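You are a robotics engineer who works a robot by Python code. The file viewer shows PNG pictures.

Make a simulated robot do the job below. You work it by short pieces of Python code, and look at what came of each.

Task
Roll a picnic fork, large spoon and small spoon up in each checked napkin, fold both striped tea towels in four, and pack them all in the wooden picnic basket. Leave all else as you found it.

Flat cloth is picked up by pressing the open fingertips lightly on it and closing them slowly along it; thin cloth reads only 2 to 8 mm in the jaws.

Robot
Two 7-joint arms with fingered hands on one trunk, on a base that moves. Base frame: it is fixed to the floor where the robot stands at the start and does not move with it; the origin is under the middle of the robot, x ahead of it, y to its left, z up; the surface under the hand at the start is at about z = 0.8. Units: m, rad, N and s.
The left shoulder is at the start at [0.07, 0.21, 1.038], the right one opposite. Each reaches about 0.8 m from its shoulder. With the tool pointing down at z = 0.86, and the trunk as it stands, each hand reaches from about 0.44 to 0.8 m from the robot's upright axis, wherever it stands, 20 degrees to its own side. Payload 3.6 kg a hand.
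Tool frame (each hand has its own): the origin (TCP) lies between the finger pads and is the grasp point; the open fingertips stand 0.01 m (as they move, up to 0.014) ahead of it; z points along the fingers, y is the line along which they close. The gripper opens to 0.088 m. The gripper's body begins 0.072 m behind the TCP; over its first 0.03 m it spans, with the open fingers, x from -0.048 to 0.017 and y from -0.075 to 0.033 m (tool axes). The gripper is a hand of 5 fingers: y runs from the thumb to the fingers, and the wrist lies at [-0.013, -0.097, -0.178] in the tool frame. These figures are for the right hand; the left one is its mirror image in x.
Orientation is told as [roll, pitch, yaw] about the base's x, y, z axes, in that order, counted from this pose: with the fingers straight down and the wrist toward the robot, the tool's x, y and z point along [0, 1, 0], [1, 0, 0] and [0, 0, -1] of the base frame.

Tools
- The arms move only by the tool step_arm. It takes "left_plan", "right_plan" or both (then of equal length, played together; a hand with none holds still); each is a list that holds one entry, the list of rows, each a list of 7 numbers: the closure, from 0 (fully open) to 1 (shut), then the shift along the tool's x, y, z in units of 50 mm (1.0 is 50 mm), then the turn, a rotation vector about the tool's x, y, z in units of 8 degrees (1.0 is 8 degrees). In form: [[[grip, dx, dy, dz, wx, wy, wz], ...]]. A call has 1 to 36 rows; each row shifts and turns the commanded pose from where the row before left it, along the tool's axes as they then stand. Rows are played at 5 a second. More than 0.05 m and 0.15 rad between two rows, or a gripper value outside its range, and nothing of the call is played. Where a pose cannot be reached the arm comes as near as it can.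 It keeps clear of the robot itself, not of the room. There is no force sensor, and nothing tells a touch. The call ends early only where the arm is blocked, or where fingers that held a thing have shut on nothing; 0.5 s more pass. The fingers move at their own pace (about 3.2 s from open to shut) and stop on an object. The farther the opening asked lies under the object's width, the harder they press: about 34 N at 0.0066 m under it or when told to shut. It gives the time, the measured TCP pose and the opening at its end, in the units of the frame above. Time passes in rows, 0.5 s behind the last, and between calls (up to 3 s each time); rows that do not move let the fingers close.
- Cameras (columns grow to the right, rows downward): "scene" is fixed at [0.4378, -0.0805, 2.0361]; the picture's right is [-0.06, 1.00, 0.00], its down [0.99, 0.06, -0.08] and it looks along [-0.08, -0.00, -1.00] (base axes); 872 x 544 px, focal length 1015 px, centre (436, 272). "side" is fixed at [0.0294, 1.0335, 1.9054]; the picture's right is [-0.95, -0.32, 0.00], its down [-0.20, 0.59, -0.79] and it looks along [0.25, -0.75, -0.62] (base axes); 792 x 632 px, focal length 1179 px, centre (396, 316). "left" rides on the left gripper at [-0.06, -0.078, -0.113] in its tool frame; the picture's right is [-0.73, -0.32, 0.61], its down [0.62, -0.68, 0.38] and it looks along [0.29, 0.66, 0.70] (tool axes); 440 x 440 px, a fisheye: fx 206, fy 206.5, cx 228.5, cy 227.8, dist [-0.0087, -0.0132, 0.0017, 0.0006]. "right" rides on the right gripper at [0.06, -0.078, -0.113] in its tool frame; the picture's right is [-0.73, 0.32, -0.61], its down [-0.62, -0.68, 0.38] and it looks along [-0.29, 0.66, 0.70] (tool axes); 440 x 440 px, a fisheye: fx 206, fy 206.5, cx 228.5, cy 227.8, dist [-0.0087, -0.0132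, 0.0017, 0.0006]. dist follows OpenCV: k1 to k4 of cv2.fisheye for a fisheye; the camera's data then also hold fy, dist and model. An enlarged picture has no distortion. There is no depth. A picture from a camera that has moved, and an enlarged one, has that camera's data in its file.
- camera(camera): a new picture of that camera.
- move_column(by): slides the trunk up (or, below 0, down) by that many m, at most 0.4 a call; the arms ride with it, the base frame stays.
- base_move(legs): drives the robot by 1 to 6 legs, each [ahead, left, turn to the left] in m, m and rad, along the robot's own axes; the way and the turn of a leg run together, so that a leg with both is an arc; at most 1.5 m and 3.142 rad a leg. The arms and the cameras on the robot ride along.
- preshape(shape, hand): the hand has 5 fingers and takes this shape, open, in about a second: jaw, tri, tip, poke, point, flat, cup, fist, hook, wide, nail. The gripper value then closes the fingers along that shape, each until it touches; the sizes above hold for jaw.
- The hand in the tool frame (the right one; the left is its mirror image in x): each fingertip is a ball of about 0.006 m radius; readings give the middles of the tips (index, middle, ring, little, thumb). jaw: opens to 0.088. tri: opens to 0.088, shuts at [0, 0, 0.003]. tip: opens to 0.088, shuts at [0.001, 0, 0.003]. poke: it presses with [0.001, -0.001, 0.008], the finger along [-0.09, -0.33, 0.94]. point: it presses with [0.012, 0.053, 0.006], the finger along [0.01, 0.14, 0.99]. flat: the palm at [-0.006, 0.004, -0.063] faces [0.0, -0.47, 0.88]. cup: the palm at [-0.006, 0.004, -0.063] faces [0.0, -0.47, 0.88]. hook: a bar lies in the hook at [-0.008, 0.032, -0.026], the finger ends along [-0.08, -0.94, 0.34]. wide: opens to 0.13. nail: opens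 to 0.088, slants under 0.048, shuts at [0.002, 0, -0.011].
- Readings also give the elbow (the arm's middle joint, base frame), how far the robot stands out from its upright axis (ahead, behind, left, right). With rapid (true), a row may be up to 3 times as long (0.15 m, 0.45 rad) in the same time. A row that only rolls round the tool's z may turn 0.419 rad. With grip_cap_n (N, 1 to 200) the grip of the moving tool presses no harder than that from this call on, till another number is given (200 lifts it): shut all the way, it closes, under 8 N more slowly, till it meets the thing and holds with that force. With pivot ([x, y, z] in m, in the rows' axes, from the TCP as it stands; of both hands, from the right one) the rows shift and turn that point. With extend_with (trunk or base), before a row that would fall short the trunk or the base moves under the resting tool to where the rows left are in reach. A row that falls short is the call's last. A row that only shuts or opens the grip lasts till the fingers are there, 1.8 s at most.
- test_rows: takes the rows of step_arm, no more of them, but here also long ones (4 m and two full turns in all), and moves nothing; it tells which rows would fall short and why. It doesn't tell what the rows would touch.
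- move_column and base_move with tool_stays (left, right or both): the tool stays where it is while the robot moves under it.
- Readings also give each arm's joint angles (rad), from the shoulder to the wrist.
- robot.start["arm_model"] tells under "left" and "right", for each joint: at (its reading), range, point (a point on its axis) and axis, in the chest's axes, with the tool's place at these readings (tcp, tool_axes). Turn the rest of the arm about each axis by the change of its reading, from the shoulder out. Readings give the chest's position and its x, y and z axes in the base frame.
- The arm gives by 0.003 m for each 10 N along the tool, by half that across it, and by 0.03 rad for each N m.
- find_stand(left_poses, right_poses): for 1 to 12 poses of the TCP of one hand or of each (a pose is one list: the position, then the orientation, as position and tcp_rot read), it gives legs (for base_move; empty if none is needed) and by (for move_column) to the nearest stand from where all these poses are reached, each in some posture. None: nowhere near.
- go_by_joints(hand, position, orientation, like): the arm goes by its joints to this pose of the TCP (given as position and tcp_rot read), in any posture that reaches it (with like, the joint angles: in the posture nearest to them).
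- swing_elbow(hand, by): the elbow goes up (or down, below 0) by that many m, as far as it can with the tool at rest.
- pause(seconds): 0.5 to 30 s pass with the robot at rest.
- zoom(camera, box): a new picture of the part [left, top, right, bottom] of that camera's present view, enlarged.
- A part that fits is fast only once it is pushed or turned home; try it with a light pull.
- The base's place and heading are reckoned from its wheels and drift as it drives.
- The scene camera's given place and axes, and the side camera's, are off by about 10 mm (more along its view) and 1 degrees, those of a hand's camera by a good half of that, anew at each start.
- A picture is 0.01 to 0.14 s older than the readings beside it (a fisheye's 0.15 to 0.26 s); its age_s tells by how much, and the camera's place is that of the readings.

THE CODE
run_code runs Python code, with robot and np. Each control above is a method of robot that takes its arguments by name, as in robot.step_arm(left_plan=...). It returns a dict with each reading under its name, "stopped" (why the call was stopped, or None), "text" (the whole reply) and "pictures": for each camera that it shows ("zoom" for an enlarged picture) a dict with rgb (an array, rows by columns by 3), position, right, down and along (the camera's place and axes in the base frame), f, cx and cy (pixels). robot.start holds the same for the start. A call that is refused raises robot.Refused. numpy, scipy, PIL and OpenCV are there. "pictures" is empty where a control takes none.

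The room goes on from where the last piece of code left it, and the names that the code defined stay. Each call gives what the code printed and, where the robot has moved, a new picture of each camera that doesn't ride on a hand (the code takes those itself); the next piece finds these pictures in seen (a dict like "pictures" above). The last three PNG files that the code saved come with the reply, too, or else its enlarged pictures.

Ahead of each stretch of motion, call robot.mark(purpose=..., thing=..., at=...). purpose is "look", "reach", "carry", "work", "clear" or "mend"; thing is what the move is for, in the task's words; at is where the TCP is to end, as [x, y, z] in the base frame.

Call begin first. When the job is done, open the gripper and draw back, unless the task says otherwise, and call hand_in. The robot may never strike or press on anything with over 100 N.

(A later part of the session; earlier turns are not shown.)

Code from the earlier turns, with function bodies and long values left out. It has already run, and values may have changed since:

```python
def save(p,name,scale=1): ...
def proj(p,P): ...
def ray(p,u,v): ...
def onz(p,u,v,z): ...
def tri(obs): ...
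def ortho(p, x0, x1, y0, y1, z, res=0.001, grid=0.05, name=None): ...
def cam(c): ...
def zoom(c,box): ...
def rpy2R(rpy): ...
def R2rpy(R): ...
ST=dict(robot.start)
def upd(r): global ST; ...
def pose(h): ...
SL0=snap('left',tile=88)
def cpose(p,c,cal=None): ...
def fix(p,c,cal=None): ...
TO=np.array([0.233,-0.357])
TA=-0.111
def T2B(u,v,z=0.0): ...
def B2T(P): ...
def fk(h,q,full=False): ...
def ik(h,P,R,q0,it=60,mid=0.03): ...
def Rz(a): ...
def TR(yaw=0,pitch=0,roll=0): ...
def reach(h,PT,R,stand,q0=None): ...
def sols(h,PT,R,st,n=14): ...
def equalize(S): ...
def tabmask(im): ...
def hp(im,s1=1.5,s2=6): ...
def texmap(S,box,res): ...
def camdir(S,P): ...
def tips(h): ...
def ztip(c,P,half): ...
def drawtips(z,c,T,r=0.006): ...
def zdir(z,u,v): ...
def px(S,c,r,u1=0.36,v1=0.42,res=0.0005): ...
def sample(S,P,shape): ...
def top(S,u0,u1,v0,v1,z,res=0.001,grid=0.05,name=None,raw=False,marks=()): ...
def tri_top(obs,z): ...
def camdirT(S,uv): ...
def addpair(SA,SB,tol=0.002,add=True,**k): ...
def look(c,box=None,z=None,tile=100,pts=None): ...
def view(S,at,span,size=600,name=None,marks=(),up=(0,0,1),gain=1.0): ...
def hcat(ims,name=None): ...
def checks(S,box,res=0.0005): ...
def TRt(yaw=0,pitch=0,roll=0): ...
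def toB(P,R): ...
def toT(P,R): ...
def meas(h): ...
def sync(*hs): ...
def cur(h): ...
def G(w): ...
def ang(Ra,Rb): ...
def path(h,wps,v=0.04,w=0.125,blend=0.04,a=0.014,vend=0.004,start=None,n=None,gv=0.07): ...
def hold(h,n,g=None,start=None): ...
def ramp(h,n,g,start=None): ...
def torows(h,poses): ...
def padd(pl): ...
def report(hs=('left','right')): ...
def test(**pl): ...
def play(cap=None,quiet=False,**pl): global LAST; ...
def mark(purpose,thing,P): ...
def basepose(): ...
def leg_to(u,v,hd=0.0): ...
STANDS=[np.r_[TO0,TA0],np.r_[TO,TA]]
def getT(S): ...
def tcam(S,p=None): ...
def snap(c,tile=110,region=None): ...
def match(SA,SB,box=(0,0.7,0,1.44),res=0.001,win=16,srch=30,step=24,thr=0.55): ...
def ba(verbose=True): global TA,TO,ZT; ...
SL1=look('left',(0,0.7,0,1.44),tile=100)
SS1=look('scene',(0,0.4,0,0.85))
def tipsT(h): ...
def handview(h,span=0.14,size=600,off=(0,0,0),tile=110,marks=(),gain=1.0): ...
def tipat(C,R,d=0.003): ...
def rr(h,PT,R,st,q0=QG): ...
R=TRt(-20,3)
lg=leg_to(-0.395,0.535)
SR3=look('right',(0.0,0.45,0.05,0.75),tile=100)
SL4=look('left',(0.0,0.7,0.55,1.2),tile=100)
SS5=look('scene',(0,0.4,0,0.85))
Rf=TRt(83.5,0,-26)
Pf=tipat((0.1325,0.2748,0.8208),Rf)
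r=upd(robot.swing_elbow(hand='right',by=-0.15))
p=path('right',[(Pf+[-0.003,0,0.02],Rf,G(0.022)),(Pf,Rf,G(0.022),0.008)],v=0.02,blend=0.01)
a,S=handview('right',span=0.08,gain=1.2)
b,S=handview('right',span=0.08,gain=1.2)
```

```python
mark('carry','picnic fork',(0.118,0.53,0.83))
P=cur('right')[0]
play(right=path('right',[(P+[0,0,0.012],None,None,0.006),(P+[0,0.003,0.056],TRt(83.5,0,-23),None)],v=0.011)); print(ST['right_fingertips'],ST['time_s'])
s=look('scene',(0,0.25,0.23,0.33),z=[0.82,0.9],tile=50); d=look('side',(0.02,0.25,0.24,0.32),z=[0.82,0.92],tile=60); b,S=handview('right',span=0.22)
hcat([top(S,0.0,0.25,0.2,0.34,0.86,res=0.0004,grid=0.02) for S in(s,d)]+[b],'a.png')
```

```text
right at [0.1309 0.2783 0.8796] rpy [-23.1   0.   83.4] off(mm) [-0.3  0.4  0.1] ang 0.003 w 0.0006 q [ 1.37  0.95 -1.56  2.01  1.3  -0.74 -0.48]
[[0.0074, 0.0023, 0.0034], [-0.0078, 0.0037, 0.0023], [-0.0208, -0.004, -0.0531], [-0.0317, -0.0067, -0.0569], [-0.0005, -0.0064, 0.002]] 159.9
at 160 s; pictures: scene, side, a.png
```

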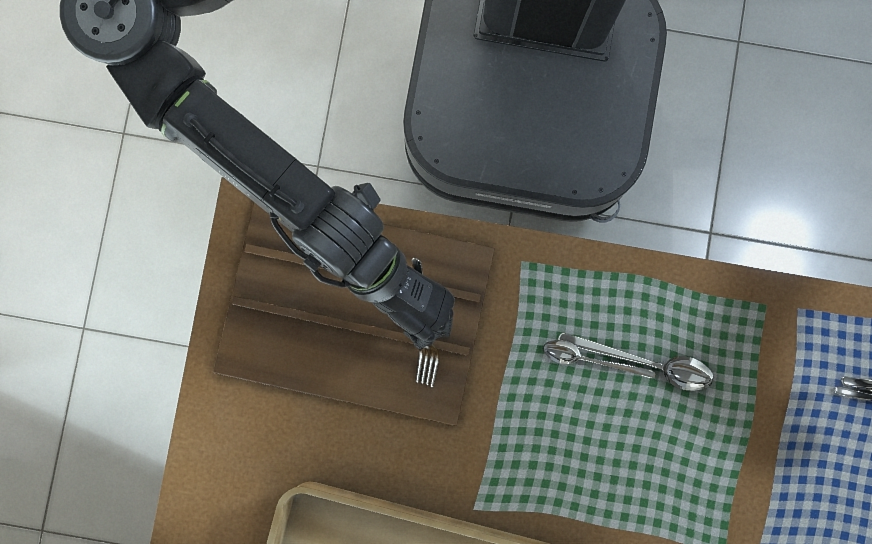

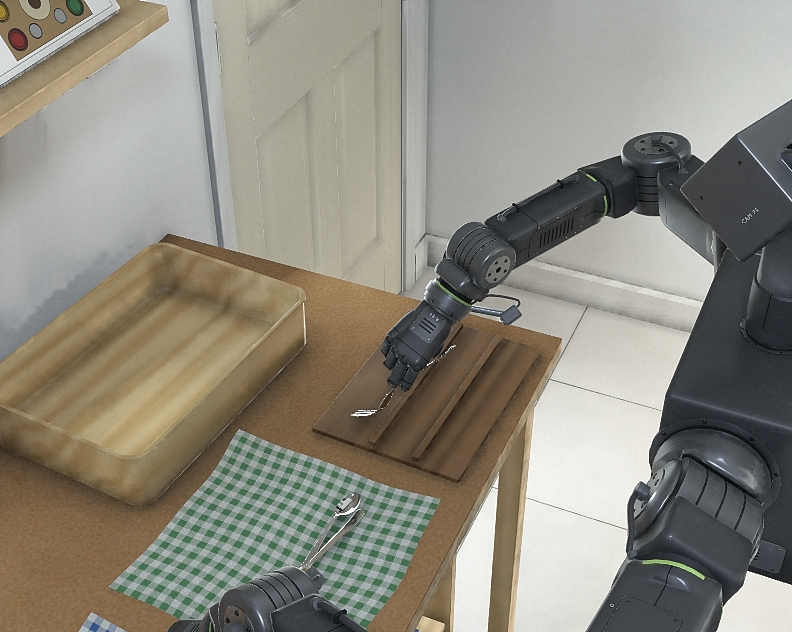

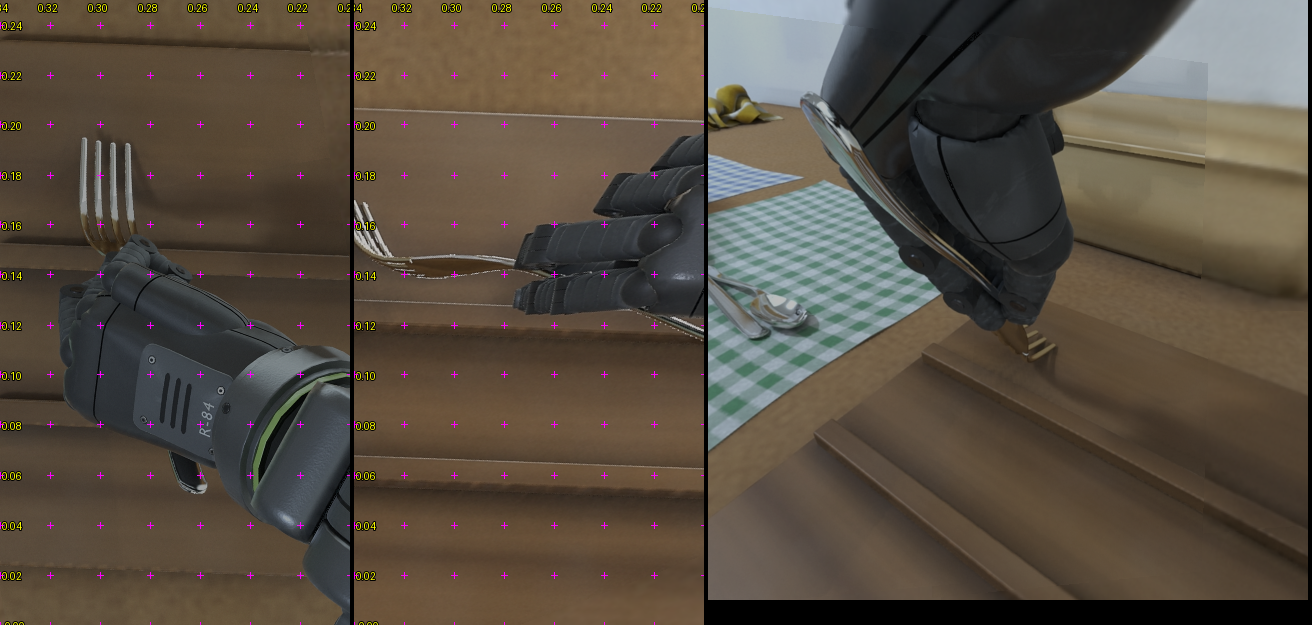

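```python
mark('mend','picnic fork',(0.118,0.277,0.825))
p=path('right',[((0.117,0.279,0.8245),TRt(83.5,0,-20),None)],v=0.01)
p+=ramp('right',3,G(0.022),start=p[-1])
play(right=p)
s=look('scene',(0,0.25,0.23,0.33),z=[0.82],tile=50); d=look('side',(0.0,0.25,0.24,0.32),z=[0.82],tile=60); b=look('right',(0,0.25,0.23,0.33),z=[0.82],tile=100)
hcat([top(S,0.0,0.24,0.22,0.34,0.8225,res=0.0004,grid=0.02) for S in(s,d,b)]+[view(b,(0.125,0.278,0.82),0.1)],'a.png')
```

```text
right at [0.1177 0.2796 0.8299] rpy [-20.7  -0.6  83.1] off(mm) [0.7 0.6 5.4] ang 0.017 w 0.0241 q [ 1.3   0.93 -1.62  1.98  1.24 -0.65 -0.46]
at 164 s; pictures: scene, side, a.png
```

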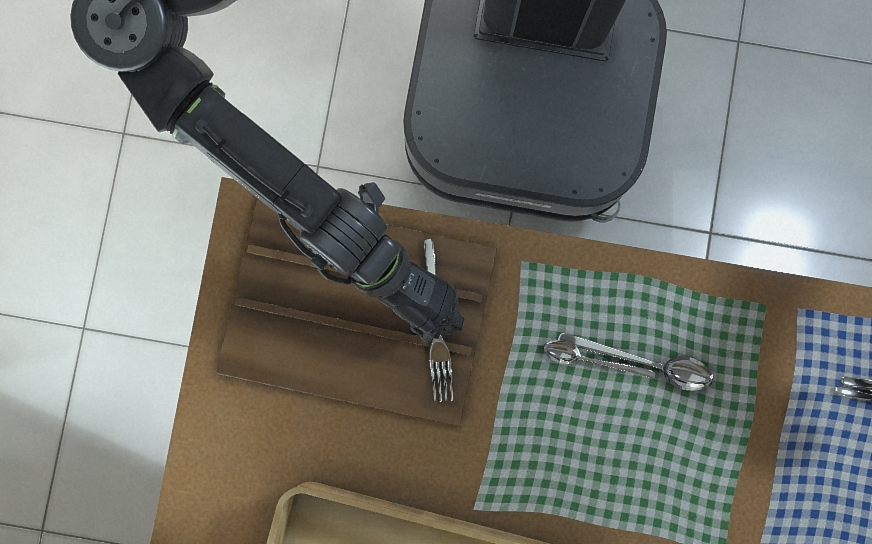

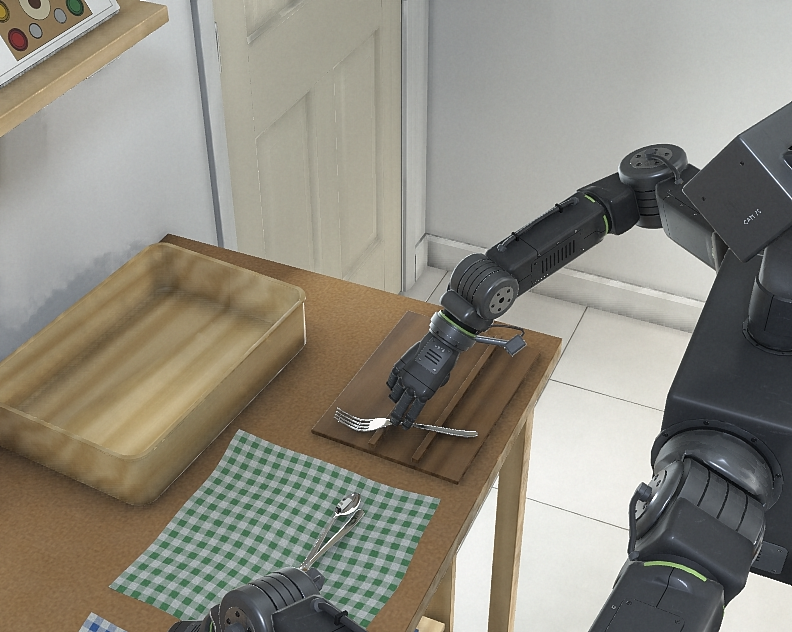

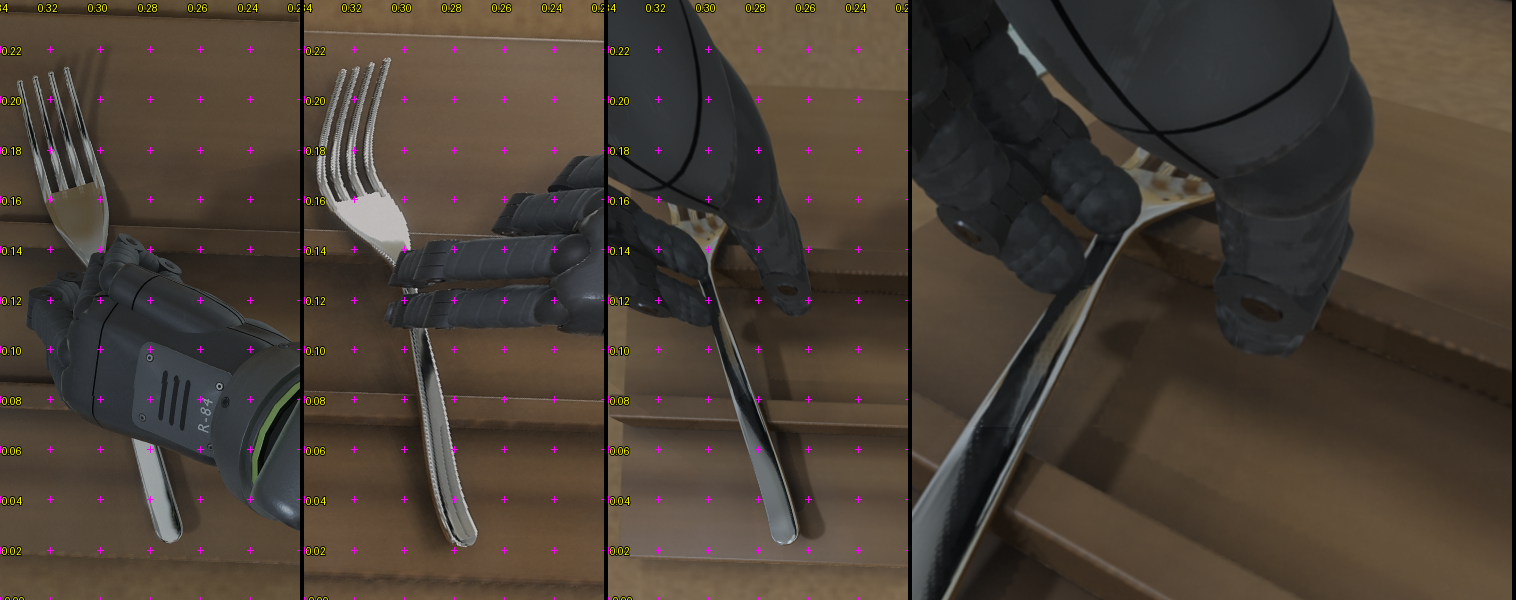

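```python
Rf=TRt(100,0,-18); Pf=tipat((0.1305,0.2998,0.8198),Rf)
mark('mend','picnic fork',Pf)
P=cur('right')[0]
p=path('right',[(P+[0,0,0.02],None,G(0.022)),(Pf+[-0.002,0,0.022],Rf,G(0.02))],v=0.012,blend=0.006)
play(right=p,cap=5)
b=look('right',(0,0.25,0.25,0.35),z=[0.82],tile=100); s=look('scene',(0,0.25,0.25,0.35),z=[0.82],tile=50)
hcat([top(S,0.0,0.24,0.24,0.36,0.8225,res=0.0004,grid=0.02) for S in(s,b)],'a.png')
```

```text
right at [0.1276 0.3004 0.845 ] rpy [-18.1  -0.2 100.2] off(mm) [-0.   0.7  0.3] ang 0.005 w 0.0196 q [ 1.32  0.83 -1.56  1.8   1.71 -0.79 -1.03]
at 166 s; pictures: scene, side, a.png
```

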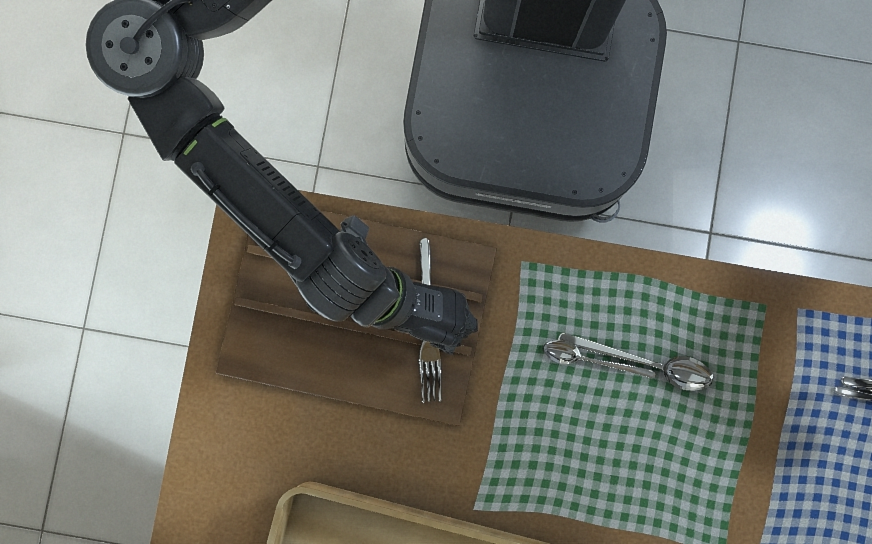

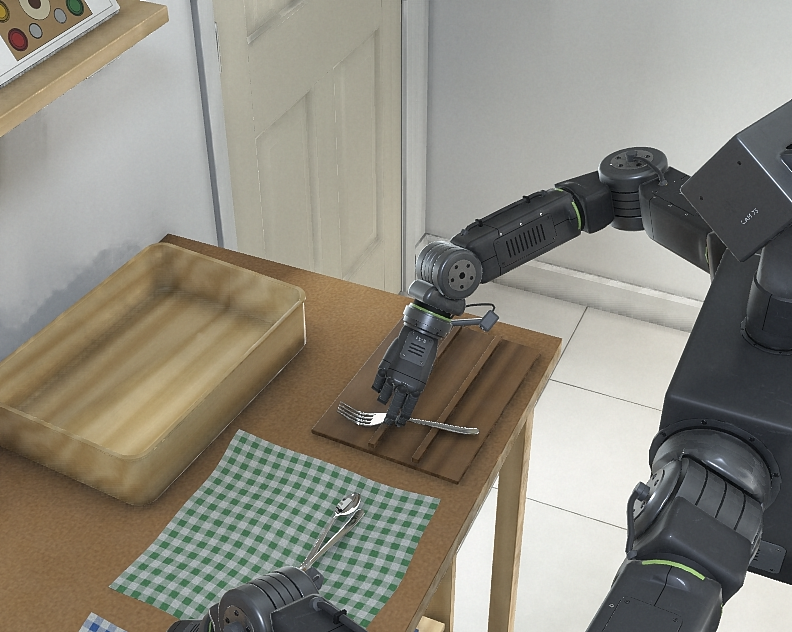

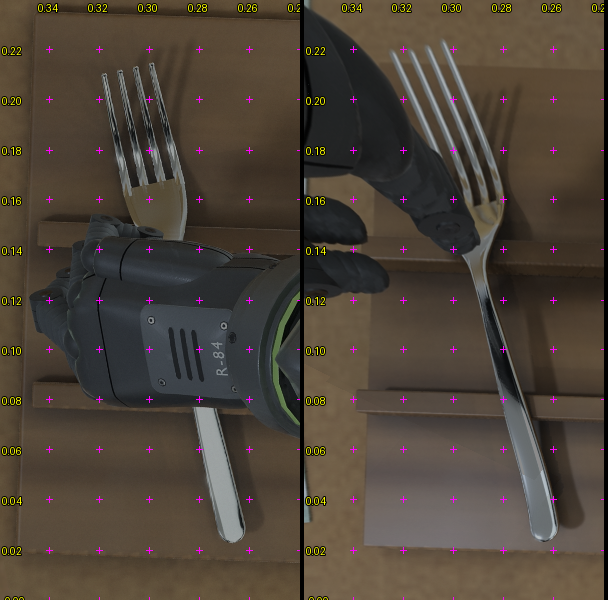

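```python
Rf=TRt(101,0,-18); Pf=tipat((0.1303,0.2893,0.8197),Rf)
p=path('right',[(Pf+[-0.001,0,0.014],Rf,G(0.019)),(Pf,Rf,G(0.019),0.005)],v=0.01,blend=0.005)
play(right=p,cap=5)
play(right=hold('right',2,G(0.001)),cap=5); print(ST['right_fingertips'],ST['time_s'])
a,S=handview('right',span=0.08,gain=1.2)
mark('carry','picnic fork',(0.118,0.53,0.83))
P=cur('right')[0]
play(right=path('right',[(P+[0,0,0.012],None,None,0.006),(P+[0,0.003,0.05],None,None)],v=0.011)); print(ST['right_fingertips'],ST['time_s'])
s=look('scene',(0,0.25,0.23,0.35),z=[0.82,0.9],tile=50); d=look('side',(0.02,0.25,0.24,0.34),z=[0.82,0.92],tile=60); b,S=handview('right',span=0.22)
hcat([a]+[top(S,0.0,0.25,0.22,0.36,0.865,res=0.0004,grid=0.02) for S in(s,d)]+[b],'a.png')
```

```text
right at [0.1299 0.2894 0.8239] rpy [-18.   -0.1 101. ] off(mm) [0.5 0.2 1.3] ang 0.002 w 0.0193 q [ 1.27  0.84 -1.56  1.76  1.73 -0.78 -1.12]
right at [0.1304 0.2893 0.8226] rpy [-18.   -0.1 101. ] off(mm) [1.  0.2 0. ] ang 0.002 w 0.0025 q [ 1.27  0.84 -1.56  1.76  1.73 -0.78 -1.12]
[[0.0072, 0.0083, 0.0036], [-0.0075, 0.008, 0.0028], [-0.0202, -0.0056, -0.0506], [-0.0305, -0.0074, -0.056], [0.0014, -0.0068, 0.0029]] 169.0
right at [0.1298 0.2923 0.8726] rpy [-17.9  -0.1 101. ] off(mm) [0.4 0.1 0. ] ang 0.003 w 0.0025 q [ 1.37  0.86 -1.54  1.82  1.77 -0.85 -1.05]
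[[0.0069, 0.0053, 0.0021], [-0.0078, 0.0083, 0.0035], [-0.021, -0.0048, -0.054], [-0.031, -0.005, -0.0578], [0.0017, -0.0054, 0.0023]] 170.8
at 171 s; pictures: scene, side, a.png
```

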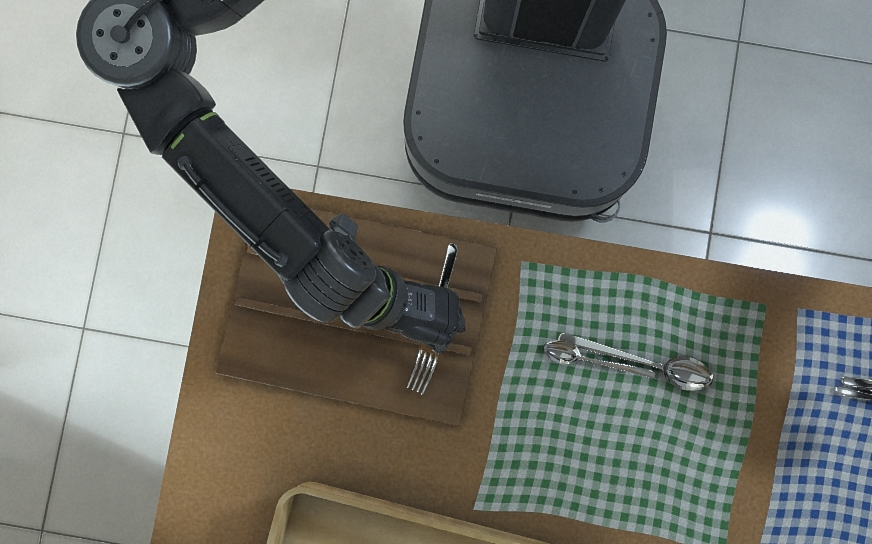

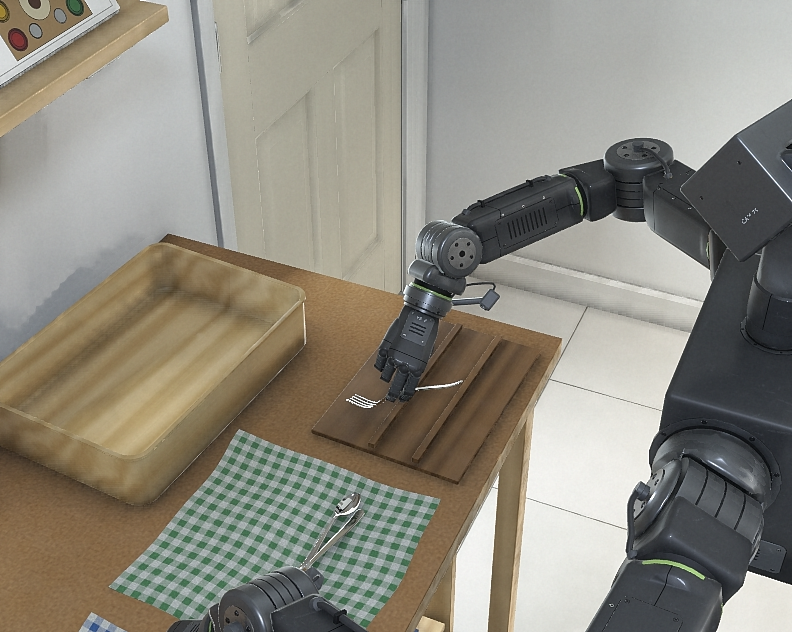

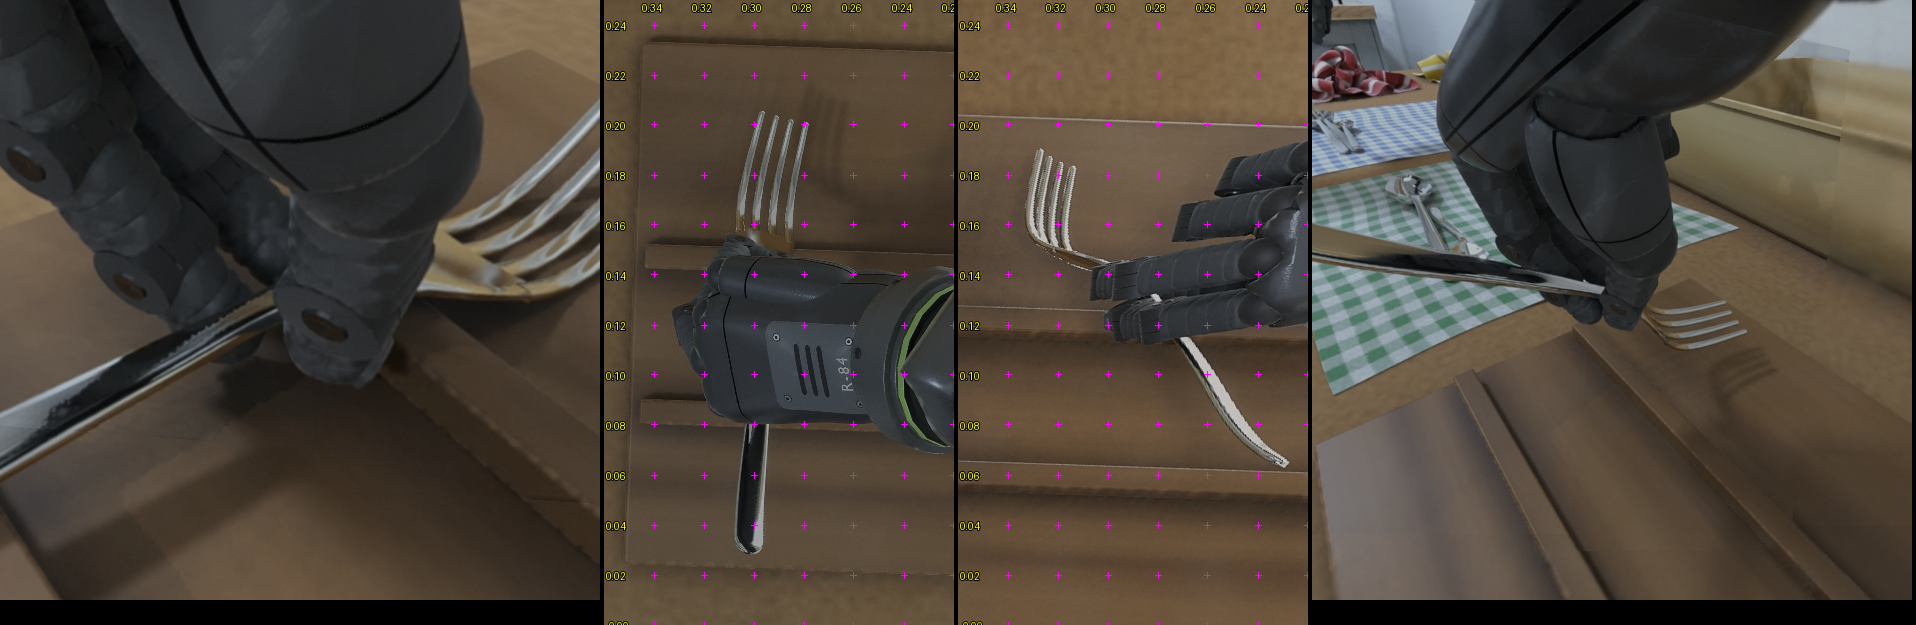

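```python
R=TRt(24,0,-18)
p=path('right',[((0.128,0.32,0.884),TRt(95,0,-18),None,0.015),((0.12,0.528,0.882),R,None),((0.12,0.528,0.858),R,None,0.01)],v=0.03,a=0.007,w=0.1,blend=0.02)
r=test(right=p)
if 'every row' in r['text']:
    play(right=p); print(ST['right_fingertips'],ST['time_s'])
    b,S=handview('right',span=0.24,off=(0,0,-0.02)); s=look('scene',(0.06,0.2,0.4,0.66),z=[0.81,0.9],tile=60)
    hcat([b,top(s,0.04,0.2,0.40,0.68,0.83,res=0.0004,grid=0.02)],'a.png')
```

```text
test n=19: every row is in reach
right fingertips at the last pose, as now bent (base frame): [[0.414, 0.164, 0.855], [0.421, 0.15, 0.858], [0.408, 0.152, 0.917], [0.409, 0.144, 0.924], [0.405, 0.155, 0.857]]
right at [0.1205 0.5284 0.8587] rpy [-18.1  -0.1  24.2] off(mm) [0.5 0.4 0.7] ang 0.005 w 0.0017 q [ 1.51 -0.11 -1.79  1.5   0.8  -1.41  1.23]
[[0.0069, 0.0052, 0.0027], [-0.0072, 0.0069, 0.0037], [-0.021, -0.0048, -0.054], [-0.031, -0.005, -0.0578], [0.0001, -0.0056, 0.0021]] 175.2
at 175 s; pictures: scene, side, a.png
```

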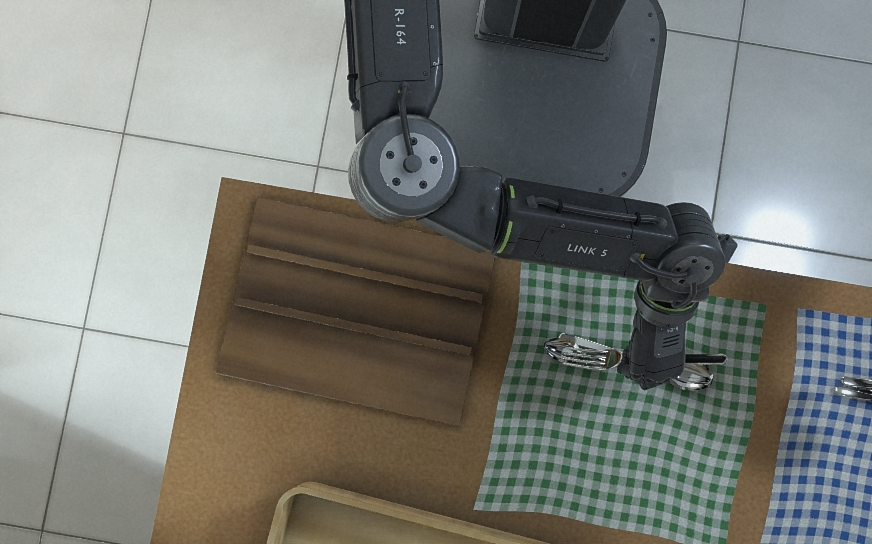

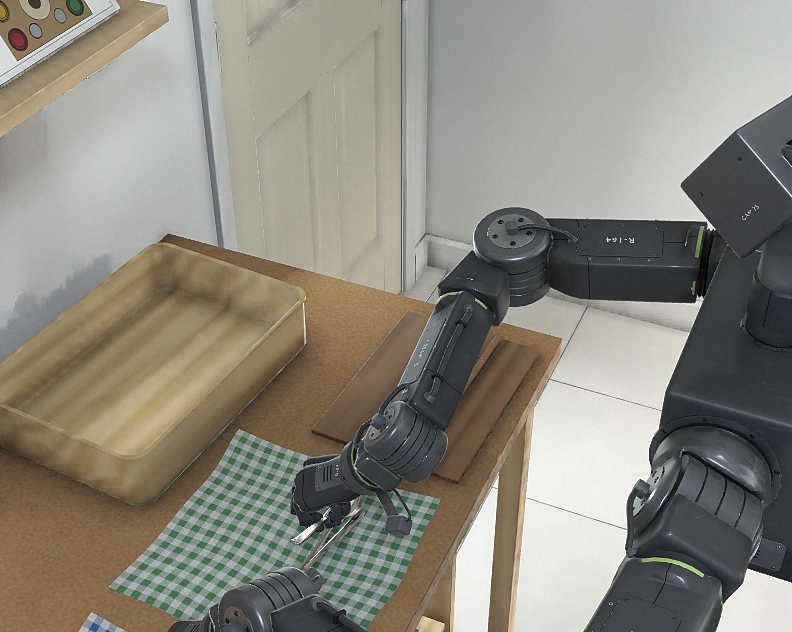

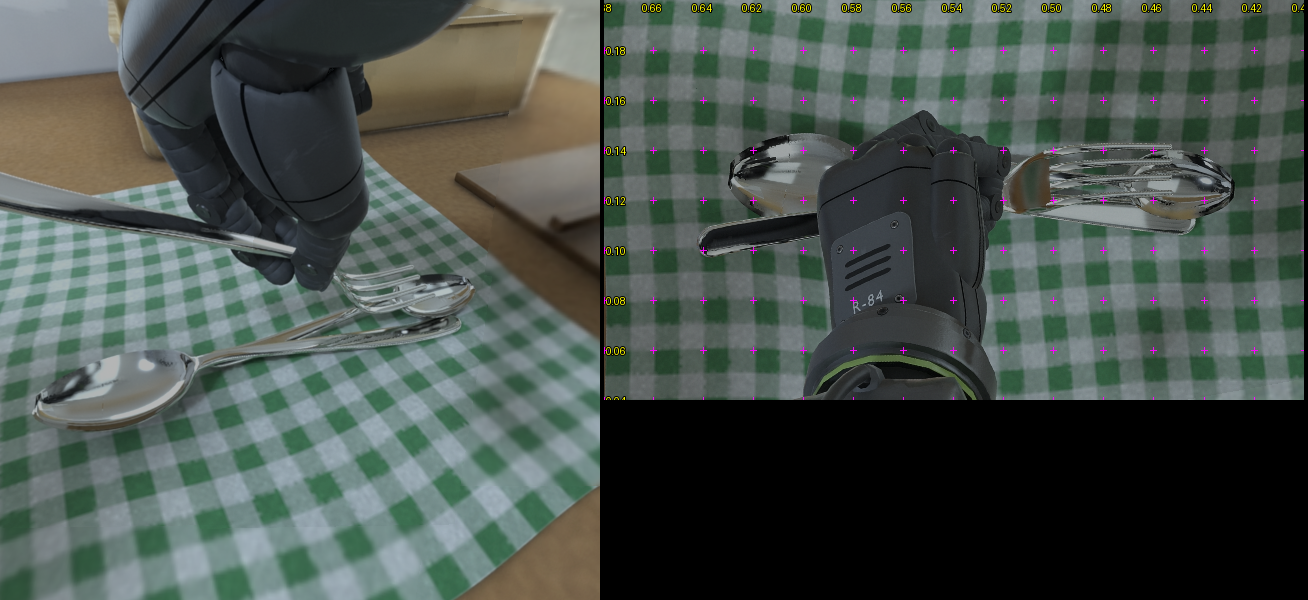

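```python
p=path('right',[((0.122,0.53,0.8305),TRt(25,0,-6),None)],v=0.007)
p+=ramp('right',3,G(0.018),start=p[-1])
play(right=p,quiet=True)
mark('clear','picnic fork',(0.08,0.36,0.90))
play(right=path('right',[((0.122,0.53,0.856),None,G(0.022),0.012),((0.07,0.33,0.905),TRt(8,0,0),G(0.022))],v=0.04,blend=0.02))
s=look('scene',(0.0,0.35,0.38,0.7),tile=70); b=look('right',(0.05,0.2,0.4,0.66),tile=70)
hcat([top(s,0.0,0.22,0.37,0.70,0.812,res=0.0004,grid=0.02),view(b,(0.12,0.53,0.81),0.2,550)],'a.png')
```

```text
right at [0.07   0.3304 0.9051] rpy [-0.  -0.2  8.1] off(mm) [-0.   0.4  0.1] ang 0.004 w 0.0202 q [ 1.87  0.59 -2.03  2.27  0.88 -1.22  1.74]
at 180 s; pictures: scene, side, a.png
```

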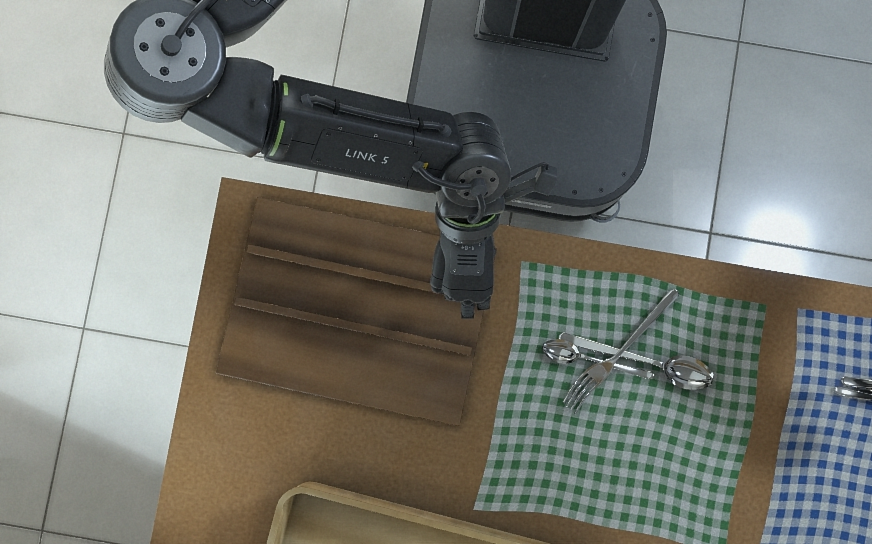

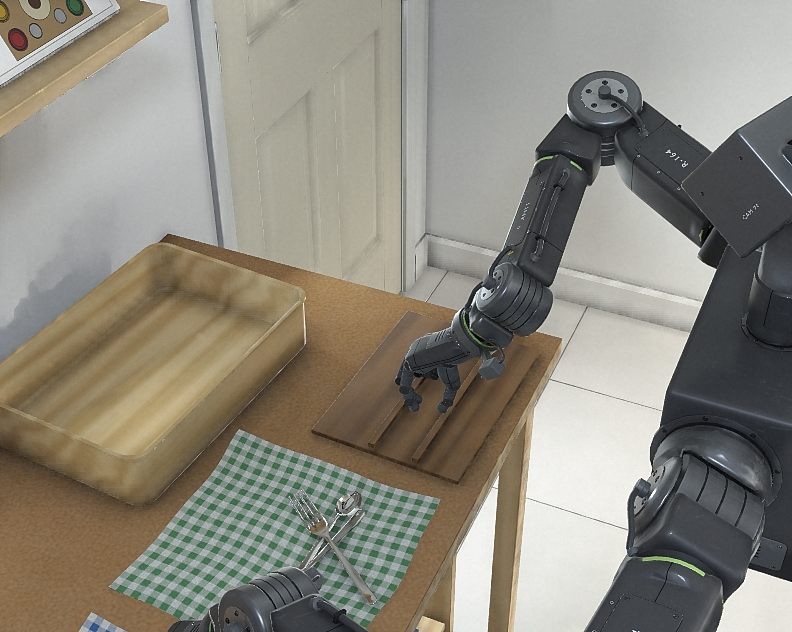

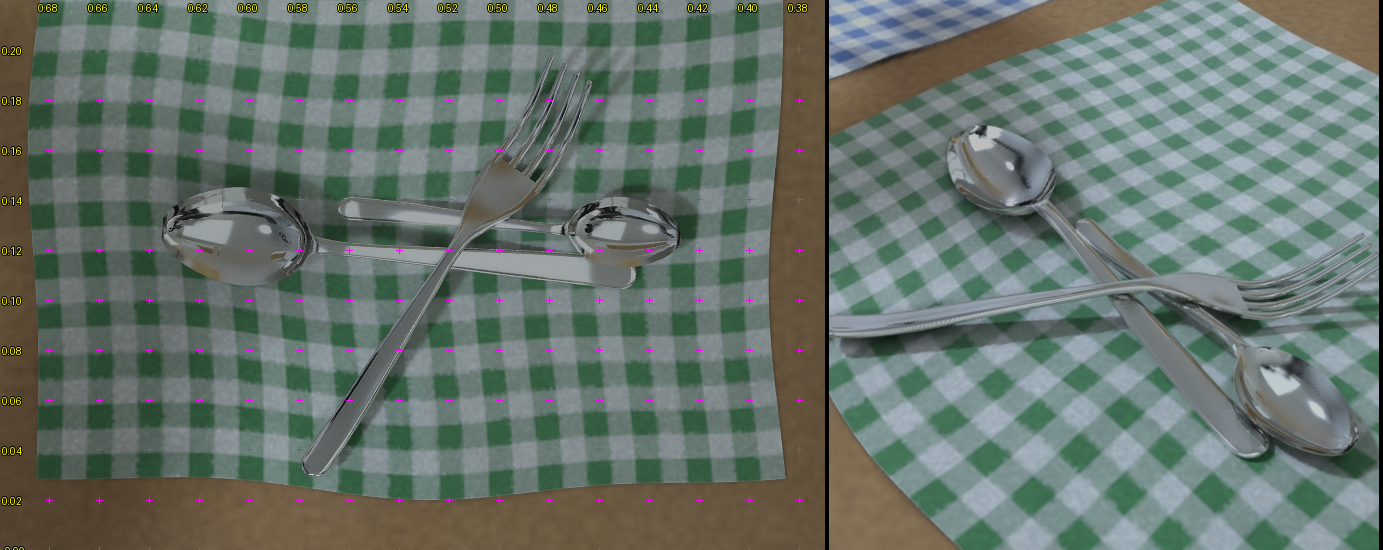

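```python
def drive(u,v,hd=0.0,stays=None):
    kw={} if stays is None else {'tool_stays':stays}
    r=upd(robot.base_move(legs=[leg_to(u,v,hd)],**kw)); sync(); STANDS.append(STANDS[-1].copy()); print('drive',r['stopped'],basepose(),ST['time_s'])
def register(S,refs,**k):
    "fit this stand's drift alone from the table's grain"
    global TO,TA
    ms=[m for m in (addpair(S,Rf_,add=False,**k) for Rf_ in refs) if m is not None]
    m=np.vstack(ms); a,b=m[:,:2],m[:,2:4]; ca,cb=a.mean(0),b.mean(0); A=a-ca; B=b-cb
    th=np.sum(A[:,0]*B[:,1]-A[:,1]*B[:,0])/(np.sum(A*A)+0.3); R2=Rz(th)[:2,:2]; t=cb-R2@ca
    st=STANDS[-1]; ta=st[2]-th; to=st[:2]-Rz(ta)[:2,:2]@t; STANDS[-1]=np.r_[to,ta]; TO,TA=to.copy(),float(ta)
    print('registered: shift',cb-ca,'turn %.4f'%th,'n',len(m))
mark('mend','picnic fork',(0.07,0.549,0.815))
drive(-0.40,0.535)
b=look('right',(0.0,0.45,0.05,0.9),tile=100); register(b,[SS1,SL1],srch=15); report()
piv=np.array([0.131,0.511])
def arc(a,r=0.070): return np.r_[piv-r*np.array([np.cos(np.radians(a)),np.sin(np.radians(a))]),0]
print(arc(-32.5),arc(-76))
a0=-32.5; R0_=TRt(90+a0)
pr=path('right',[(arc(a0)+[0,0,0.86],R0_,G(0.022)),(arc(a0)+[0,0,0.8135],R0_,G(0.022),0.01)],v=0.035,blend=0.015)
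pl=path('left',[((0.06,0.80,0.90),TRt(0),None)],v=0.03)
r=test(right=pr,left=pl)
if 'every row' in r['text']:
    play(right=pr,left=pl)
    b,S=handview('right',span=0.2,off=(0.02,0,0)); c=look('left',(0.0,0.2,0.45,0.62),z=[0.8,0.84],tile=60)
    hcat([b,view(c,(0.08,0.54,0.815),0.18)],'a.png')
```

```text
drive None [-0.3981  0.5377 -0.0028] 182.1
right scene 16 10 shift [0.0006 0.0013] sd [0.0023 0.0056] score 0.87
right left 120 111 shift [0.0055 0.0025] sd [0.0014 0.0024] score 0.82
registered: shift [0.0051 0.0024] turn -0.0076 n 121
left at [0.08   0.9716 0.9198] rpy [-0.2  0.  -0.7] off(mm) [0. 0. 0.] ang 0.000 w 0.0238 q [ 0.4   1.6  -0.5   1.95  1.28 -0.87  0.48]
right at [0.0451 0.484  0.9053] rpy [-0.1 -0.2  7.7] off(mm) [0. 0. 0.] ang 0.000 w 0.0202 q [ 1.87  0.59 -2.03  2.27  0.88 -1.22  1.74]
[0.072  0.5486 0.    ] [0.1141 0.5789 0.    ]
test n=14: every row is in reach
left fingertips at the last pose, as now bent (base frame): [[0.393, 0.419, 0.897], [0.394, 0.433, 0.897], [0.372, 0.449, 0.947], [0.372, 0.459, 0.952], [0.358, 0.43, 0.898]]
right fingertips at the last pose, as now bent (base frame): [[0.366, 0.193, 0.81], [0.378, 0.186, 0.81], [0.374, 0.159, 0.86], [0.382, 0.153, 0.865], [0.351, 0.163, 0.81]]
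right at [0.0723 0.5474 0.8136] rpy [-0.2 -0.1 57.3] off(mm) [ 0.3 -1.2  0.1] ang 0.005 w 0.0202 q [ 1.72  0.45 -2.19  1.88  0.98 -0.46  0.83]
left at [0.0601 0.7987 0.9005] rpy [-0.   0.1 -0.1] off(mm) [ 0.1 -1.3  0.5] ang 0.003 w 0.0238 q [ 0.69  1.19 -0.74  2.31  0.81 -1.37  0.97]
at 186 s; pictures: scene, side, a.png
```

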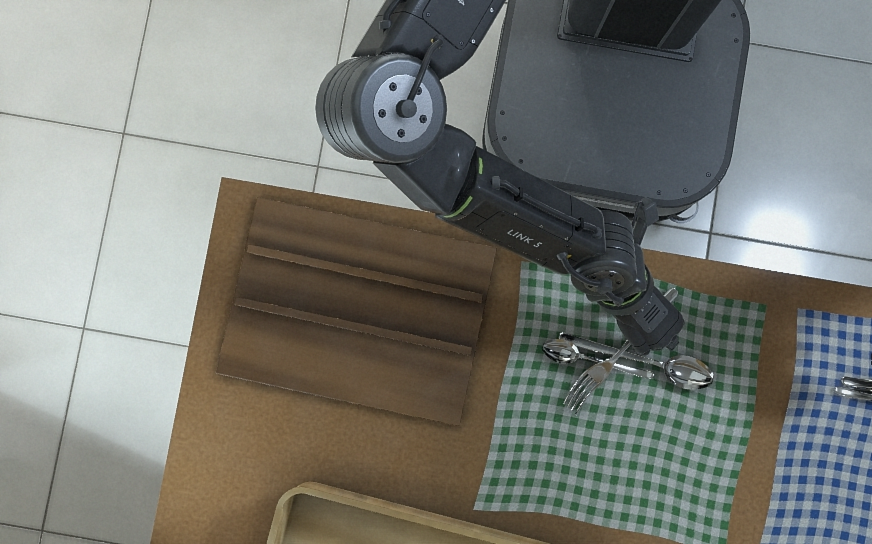

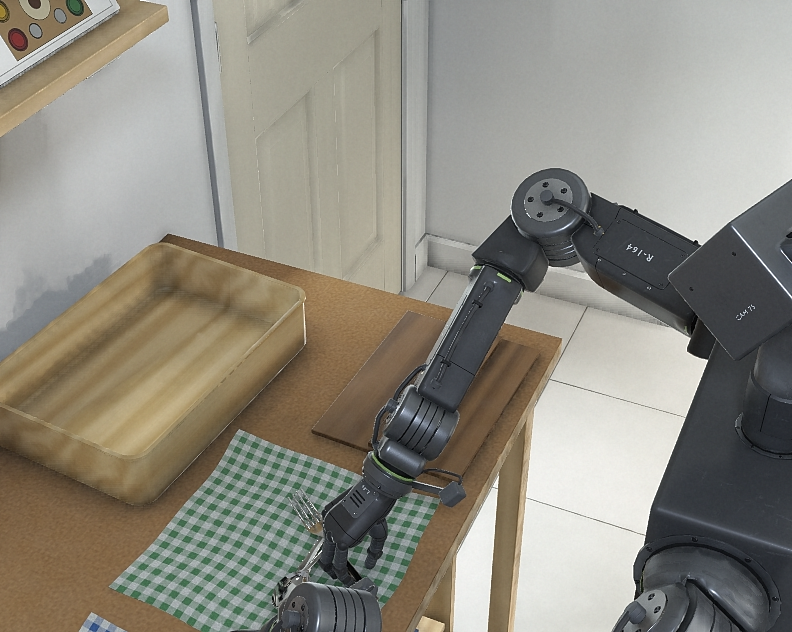

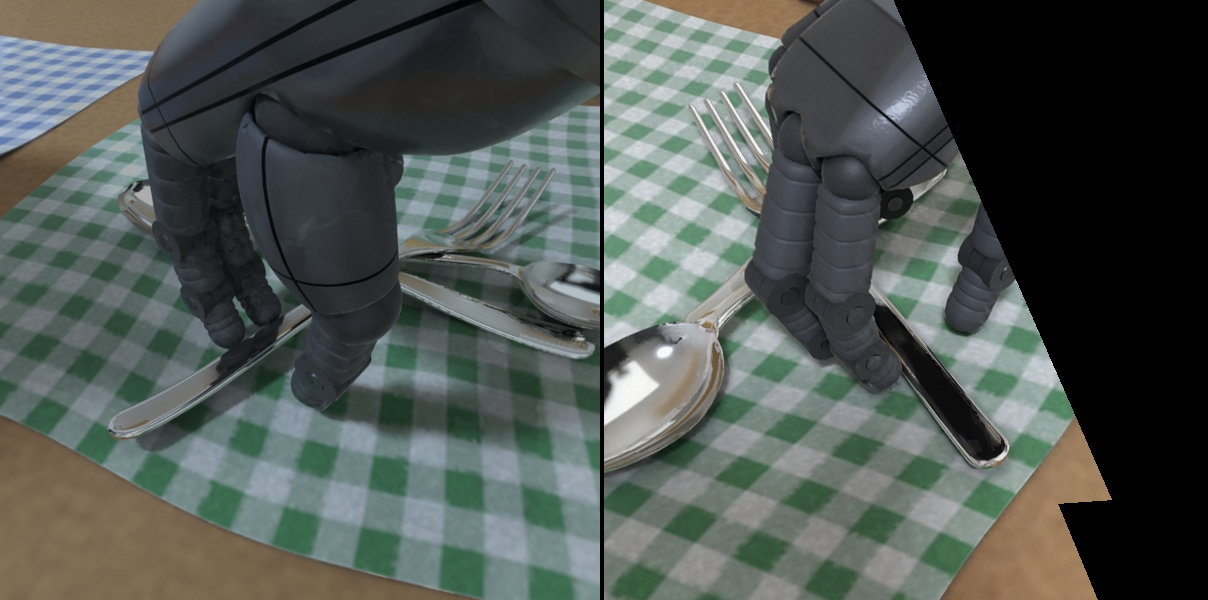

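```python
def thumbat(C,R,w): return np.array(C,float)-R@np.array([0,-(w/2+0.006),0.0025])
R1=TRt(55,-16); w=0.045
pts=[(0.068,0.544,0.8108),(0.078,0.567,0.8108),(0.0945,0.592,0.8108)]
p=path('right',[(thumbat(pts[0],R1,0.034),R1,G(0.034)),(thumbat(pts[1],TRt(50,-20),w),TRt(50,-20),G(w)),(thumbat(pts[2],TRt(45,-20),w),TRt(45,-20),G(w))],v=0.007,blend=0.01)
r=test(right=p)
if 'every row' in r['text']:
    play(right=p)
    b,S=handview('right',span=0.22,off=(0.0,-0.03,0)); s=look('scene',(0.0,0.25,0.38,0.7),tile=70)
    hcat([b,top(s,0.0,0.22,0.37,0.70,0.812,res=0.0004,grid=0.02)],'a.png')
```

```text
test n=11: every row is in reach
right fingertips at the last pose, as now bent (base frame): [[0.417, 0.25, 0.825], [0.426, 0.239, 0.826], [0.405, 0.204, 0.865], [0.41, 0.195, 0.87], [0.397, 0.224, 0.814]]
right at [0.1126 0.6088 0.8226] rpy [  0.1 -19.7  44.8] off(mm) [-0.2 -1.5 -0.3] ang 0.006 w 0.0442 q [ 1.27  0.47 -1.75  1.83  0.31 -0.67  1.18]
at 188 s; pictures: scene, side, a.png
```

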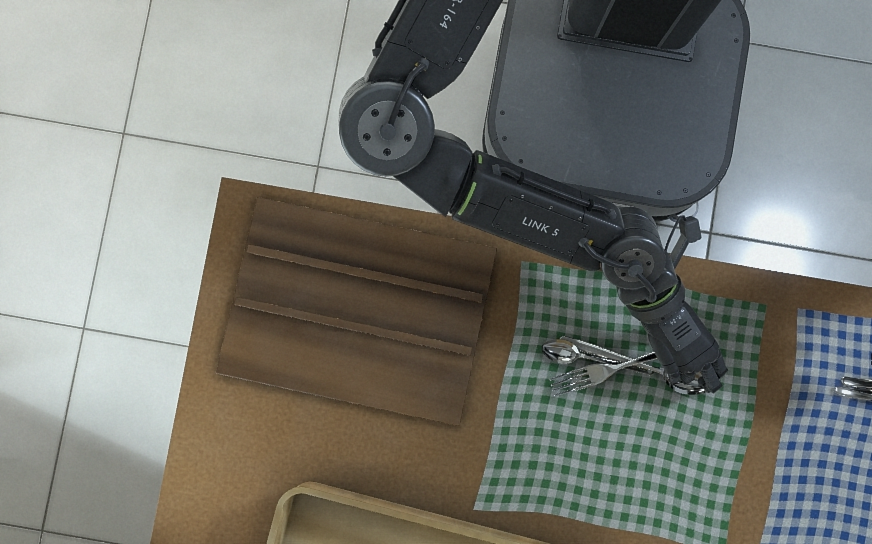

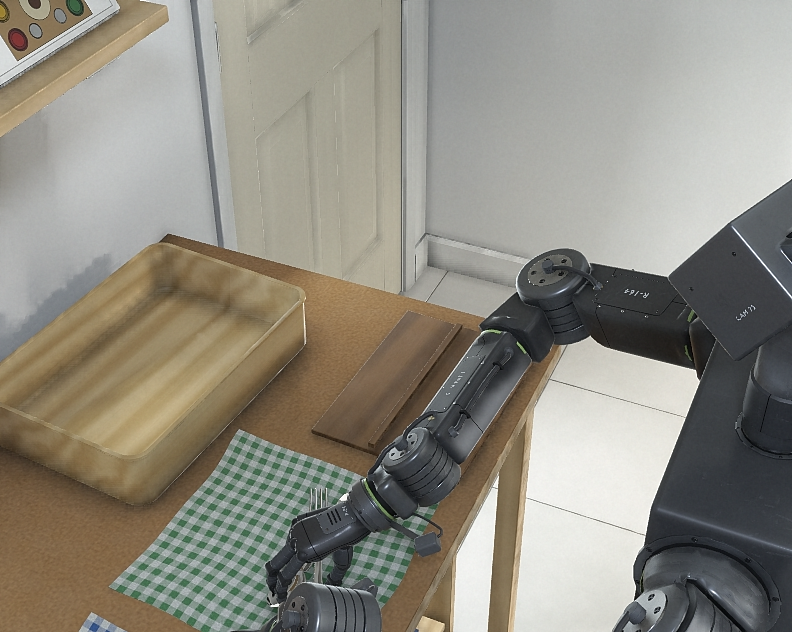

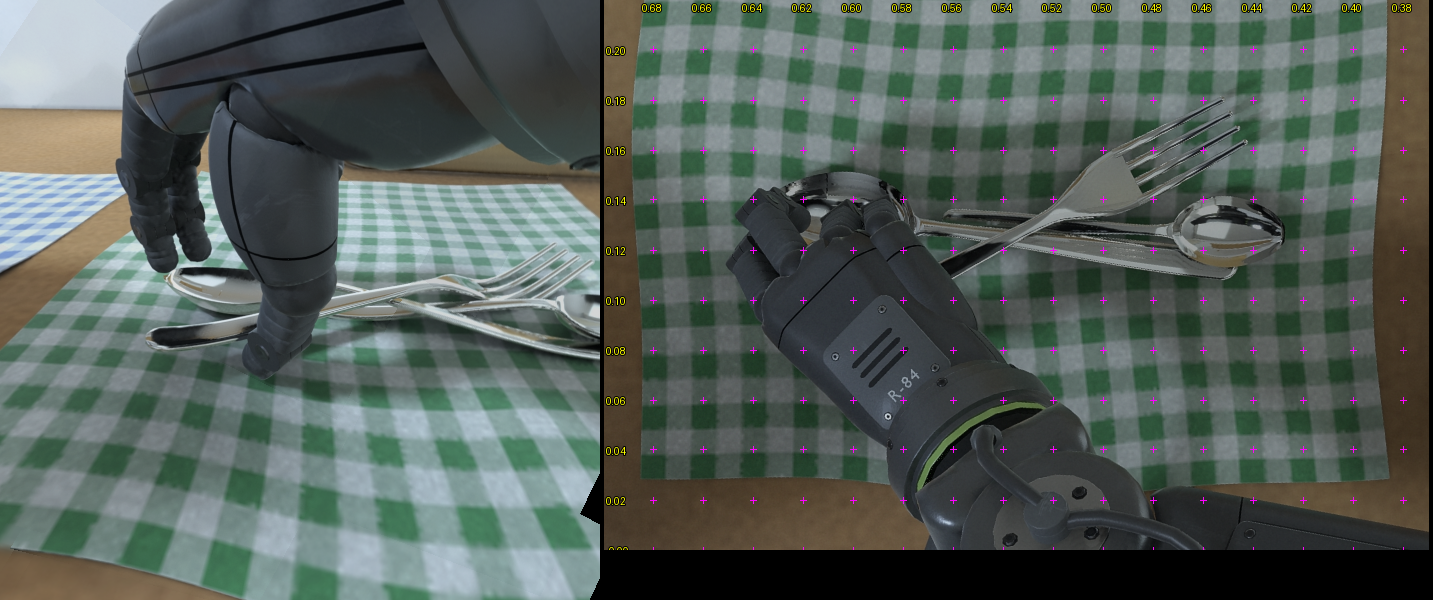

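```python
R=TRt(12,0); mark('mend','picnic fork',(0.124,0.478,0.814))
P=cur('right')[0]
p=path('right',[(P+[-0.002,-0.003,0.03],None,G(0.05)),((0.139,0.478,0.85),R,G(0.078)),((0.139,0.478,0.8140),R,G(0.078),0.01)],v=0.03,blend=0.015)
p+=path('right',[((0.124,0.478,0.8142),R,G(0.036))],v=0.004,start=p[-1],gv=0.05)
r=test(right=p)
if 'every row' in r['text']:
    play(right=p,cap=5)
    b,S=handview('right',span=0.22,off=(0.0,0.04,0)); s=look('scene',(0.0,0.25,0.38,0.7),tile=70)
    hcat([b,top(s,0.0,0.22,0.37,0.70,0.812,res=0.0004,grid=0.02)],'a.png')
```

```text
test n=22: every row is in reach
right fingertips at the last pose, as now bent (base frame): [[0.433, 0.111, 0.81], [0.435, 0.097, 0.811], [0.402, 0.079, 0.861], [0.403, 0.069, 0.866], [0.377, 0.098, 0.811]]
right at [0.1245 0.4772 0.814 ] rpy [ 0.1  0.  11.8] off(mm) [ 0.5 -0.8 -0.2] ang 0.003 w 0.0361 q [ 1.38  0.61 -1.77  1.89  0.67 -1.1   1.34]
at 193 s; pictures: scene, side, a.png
```

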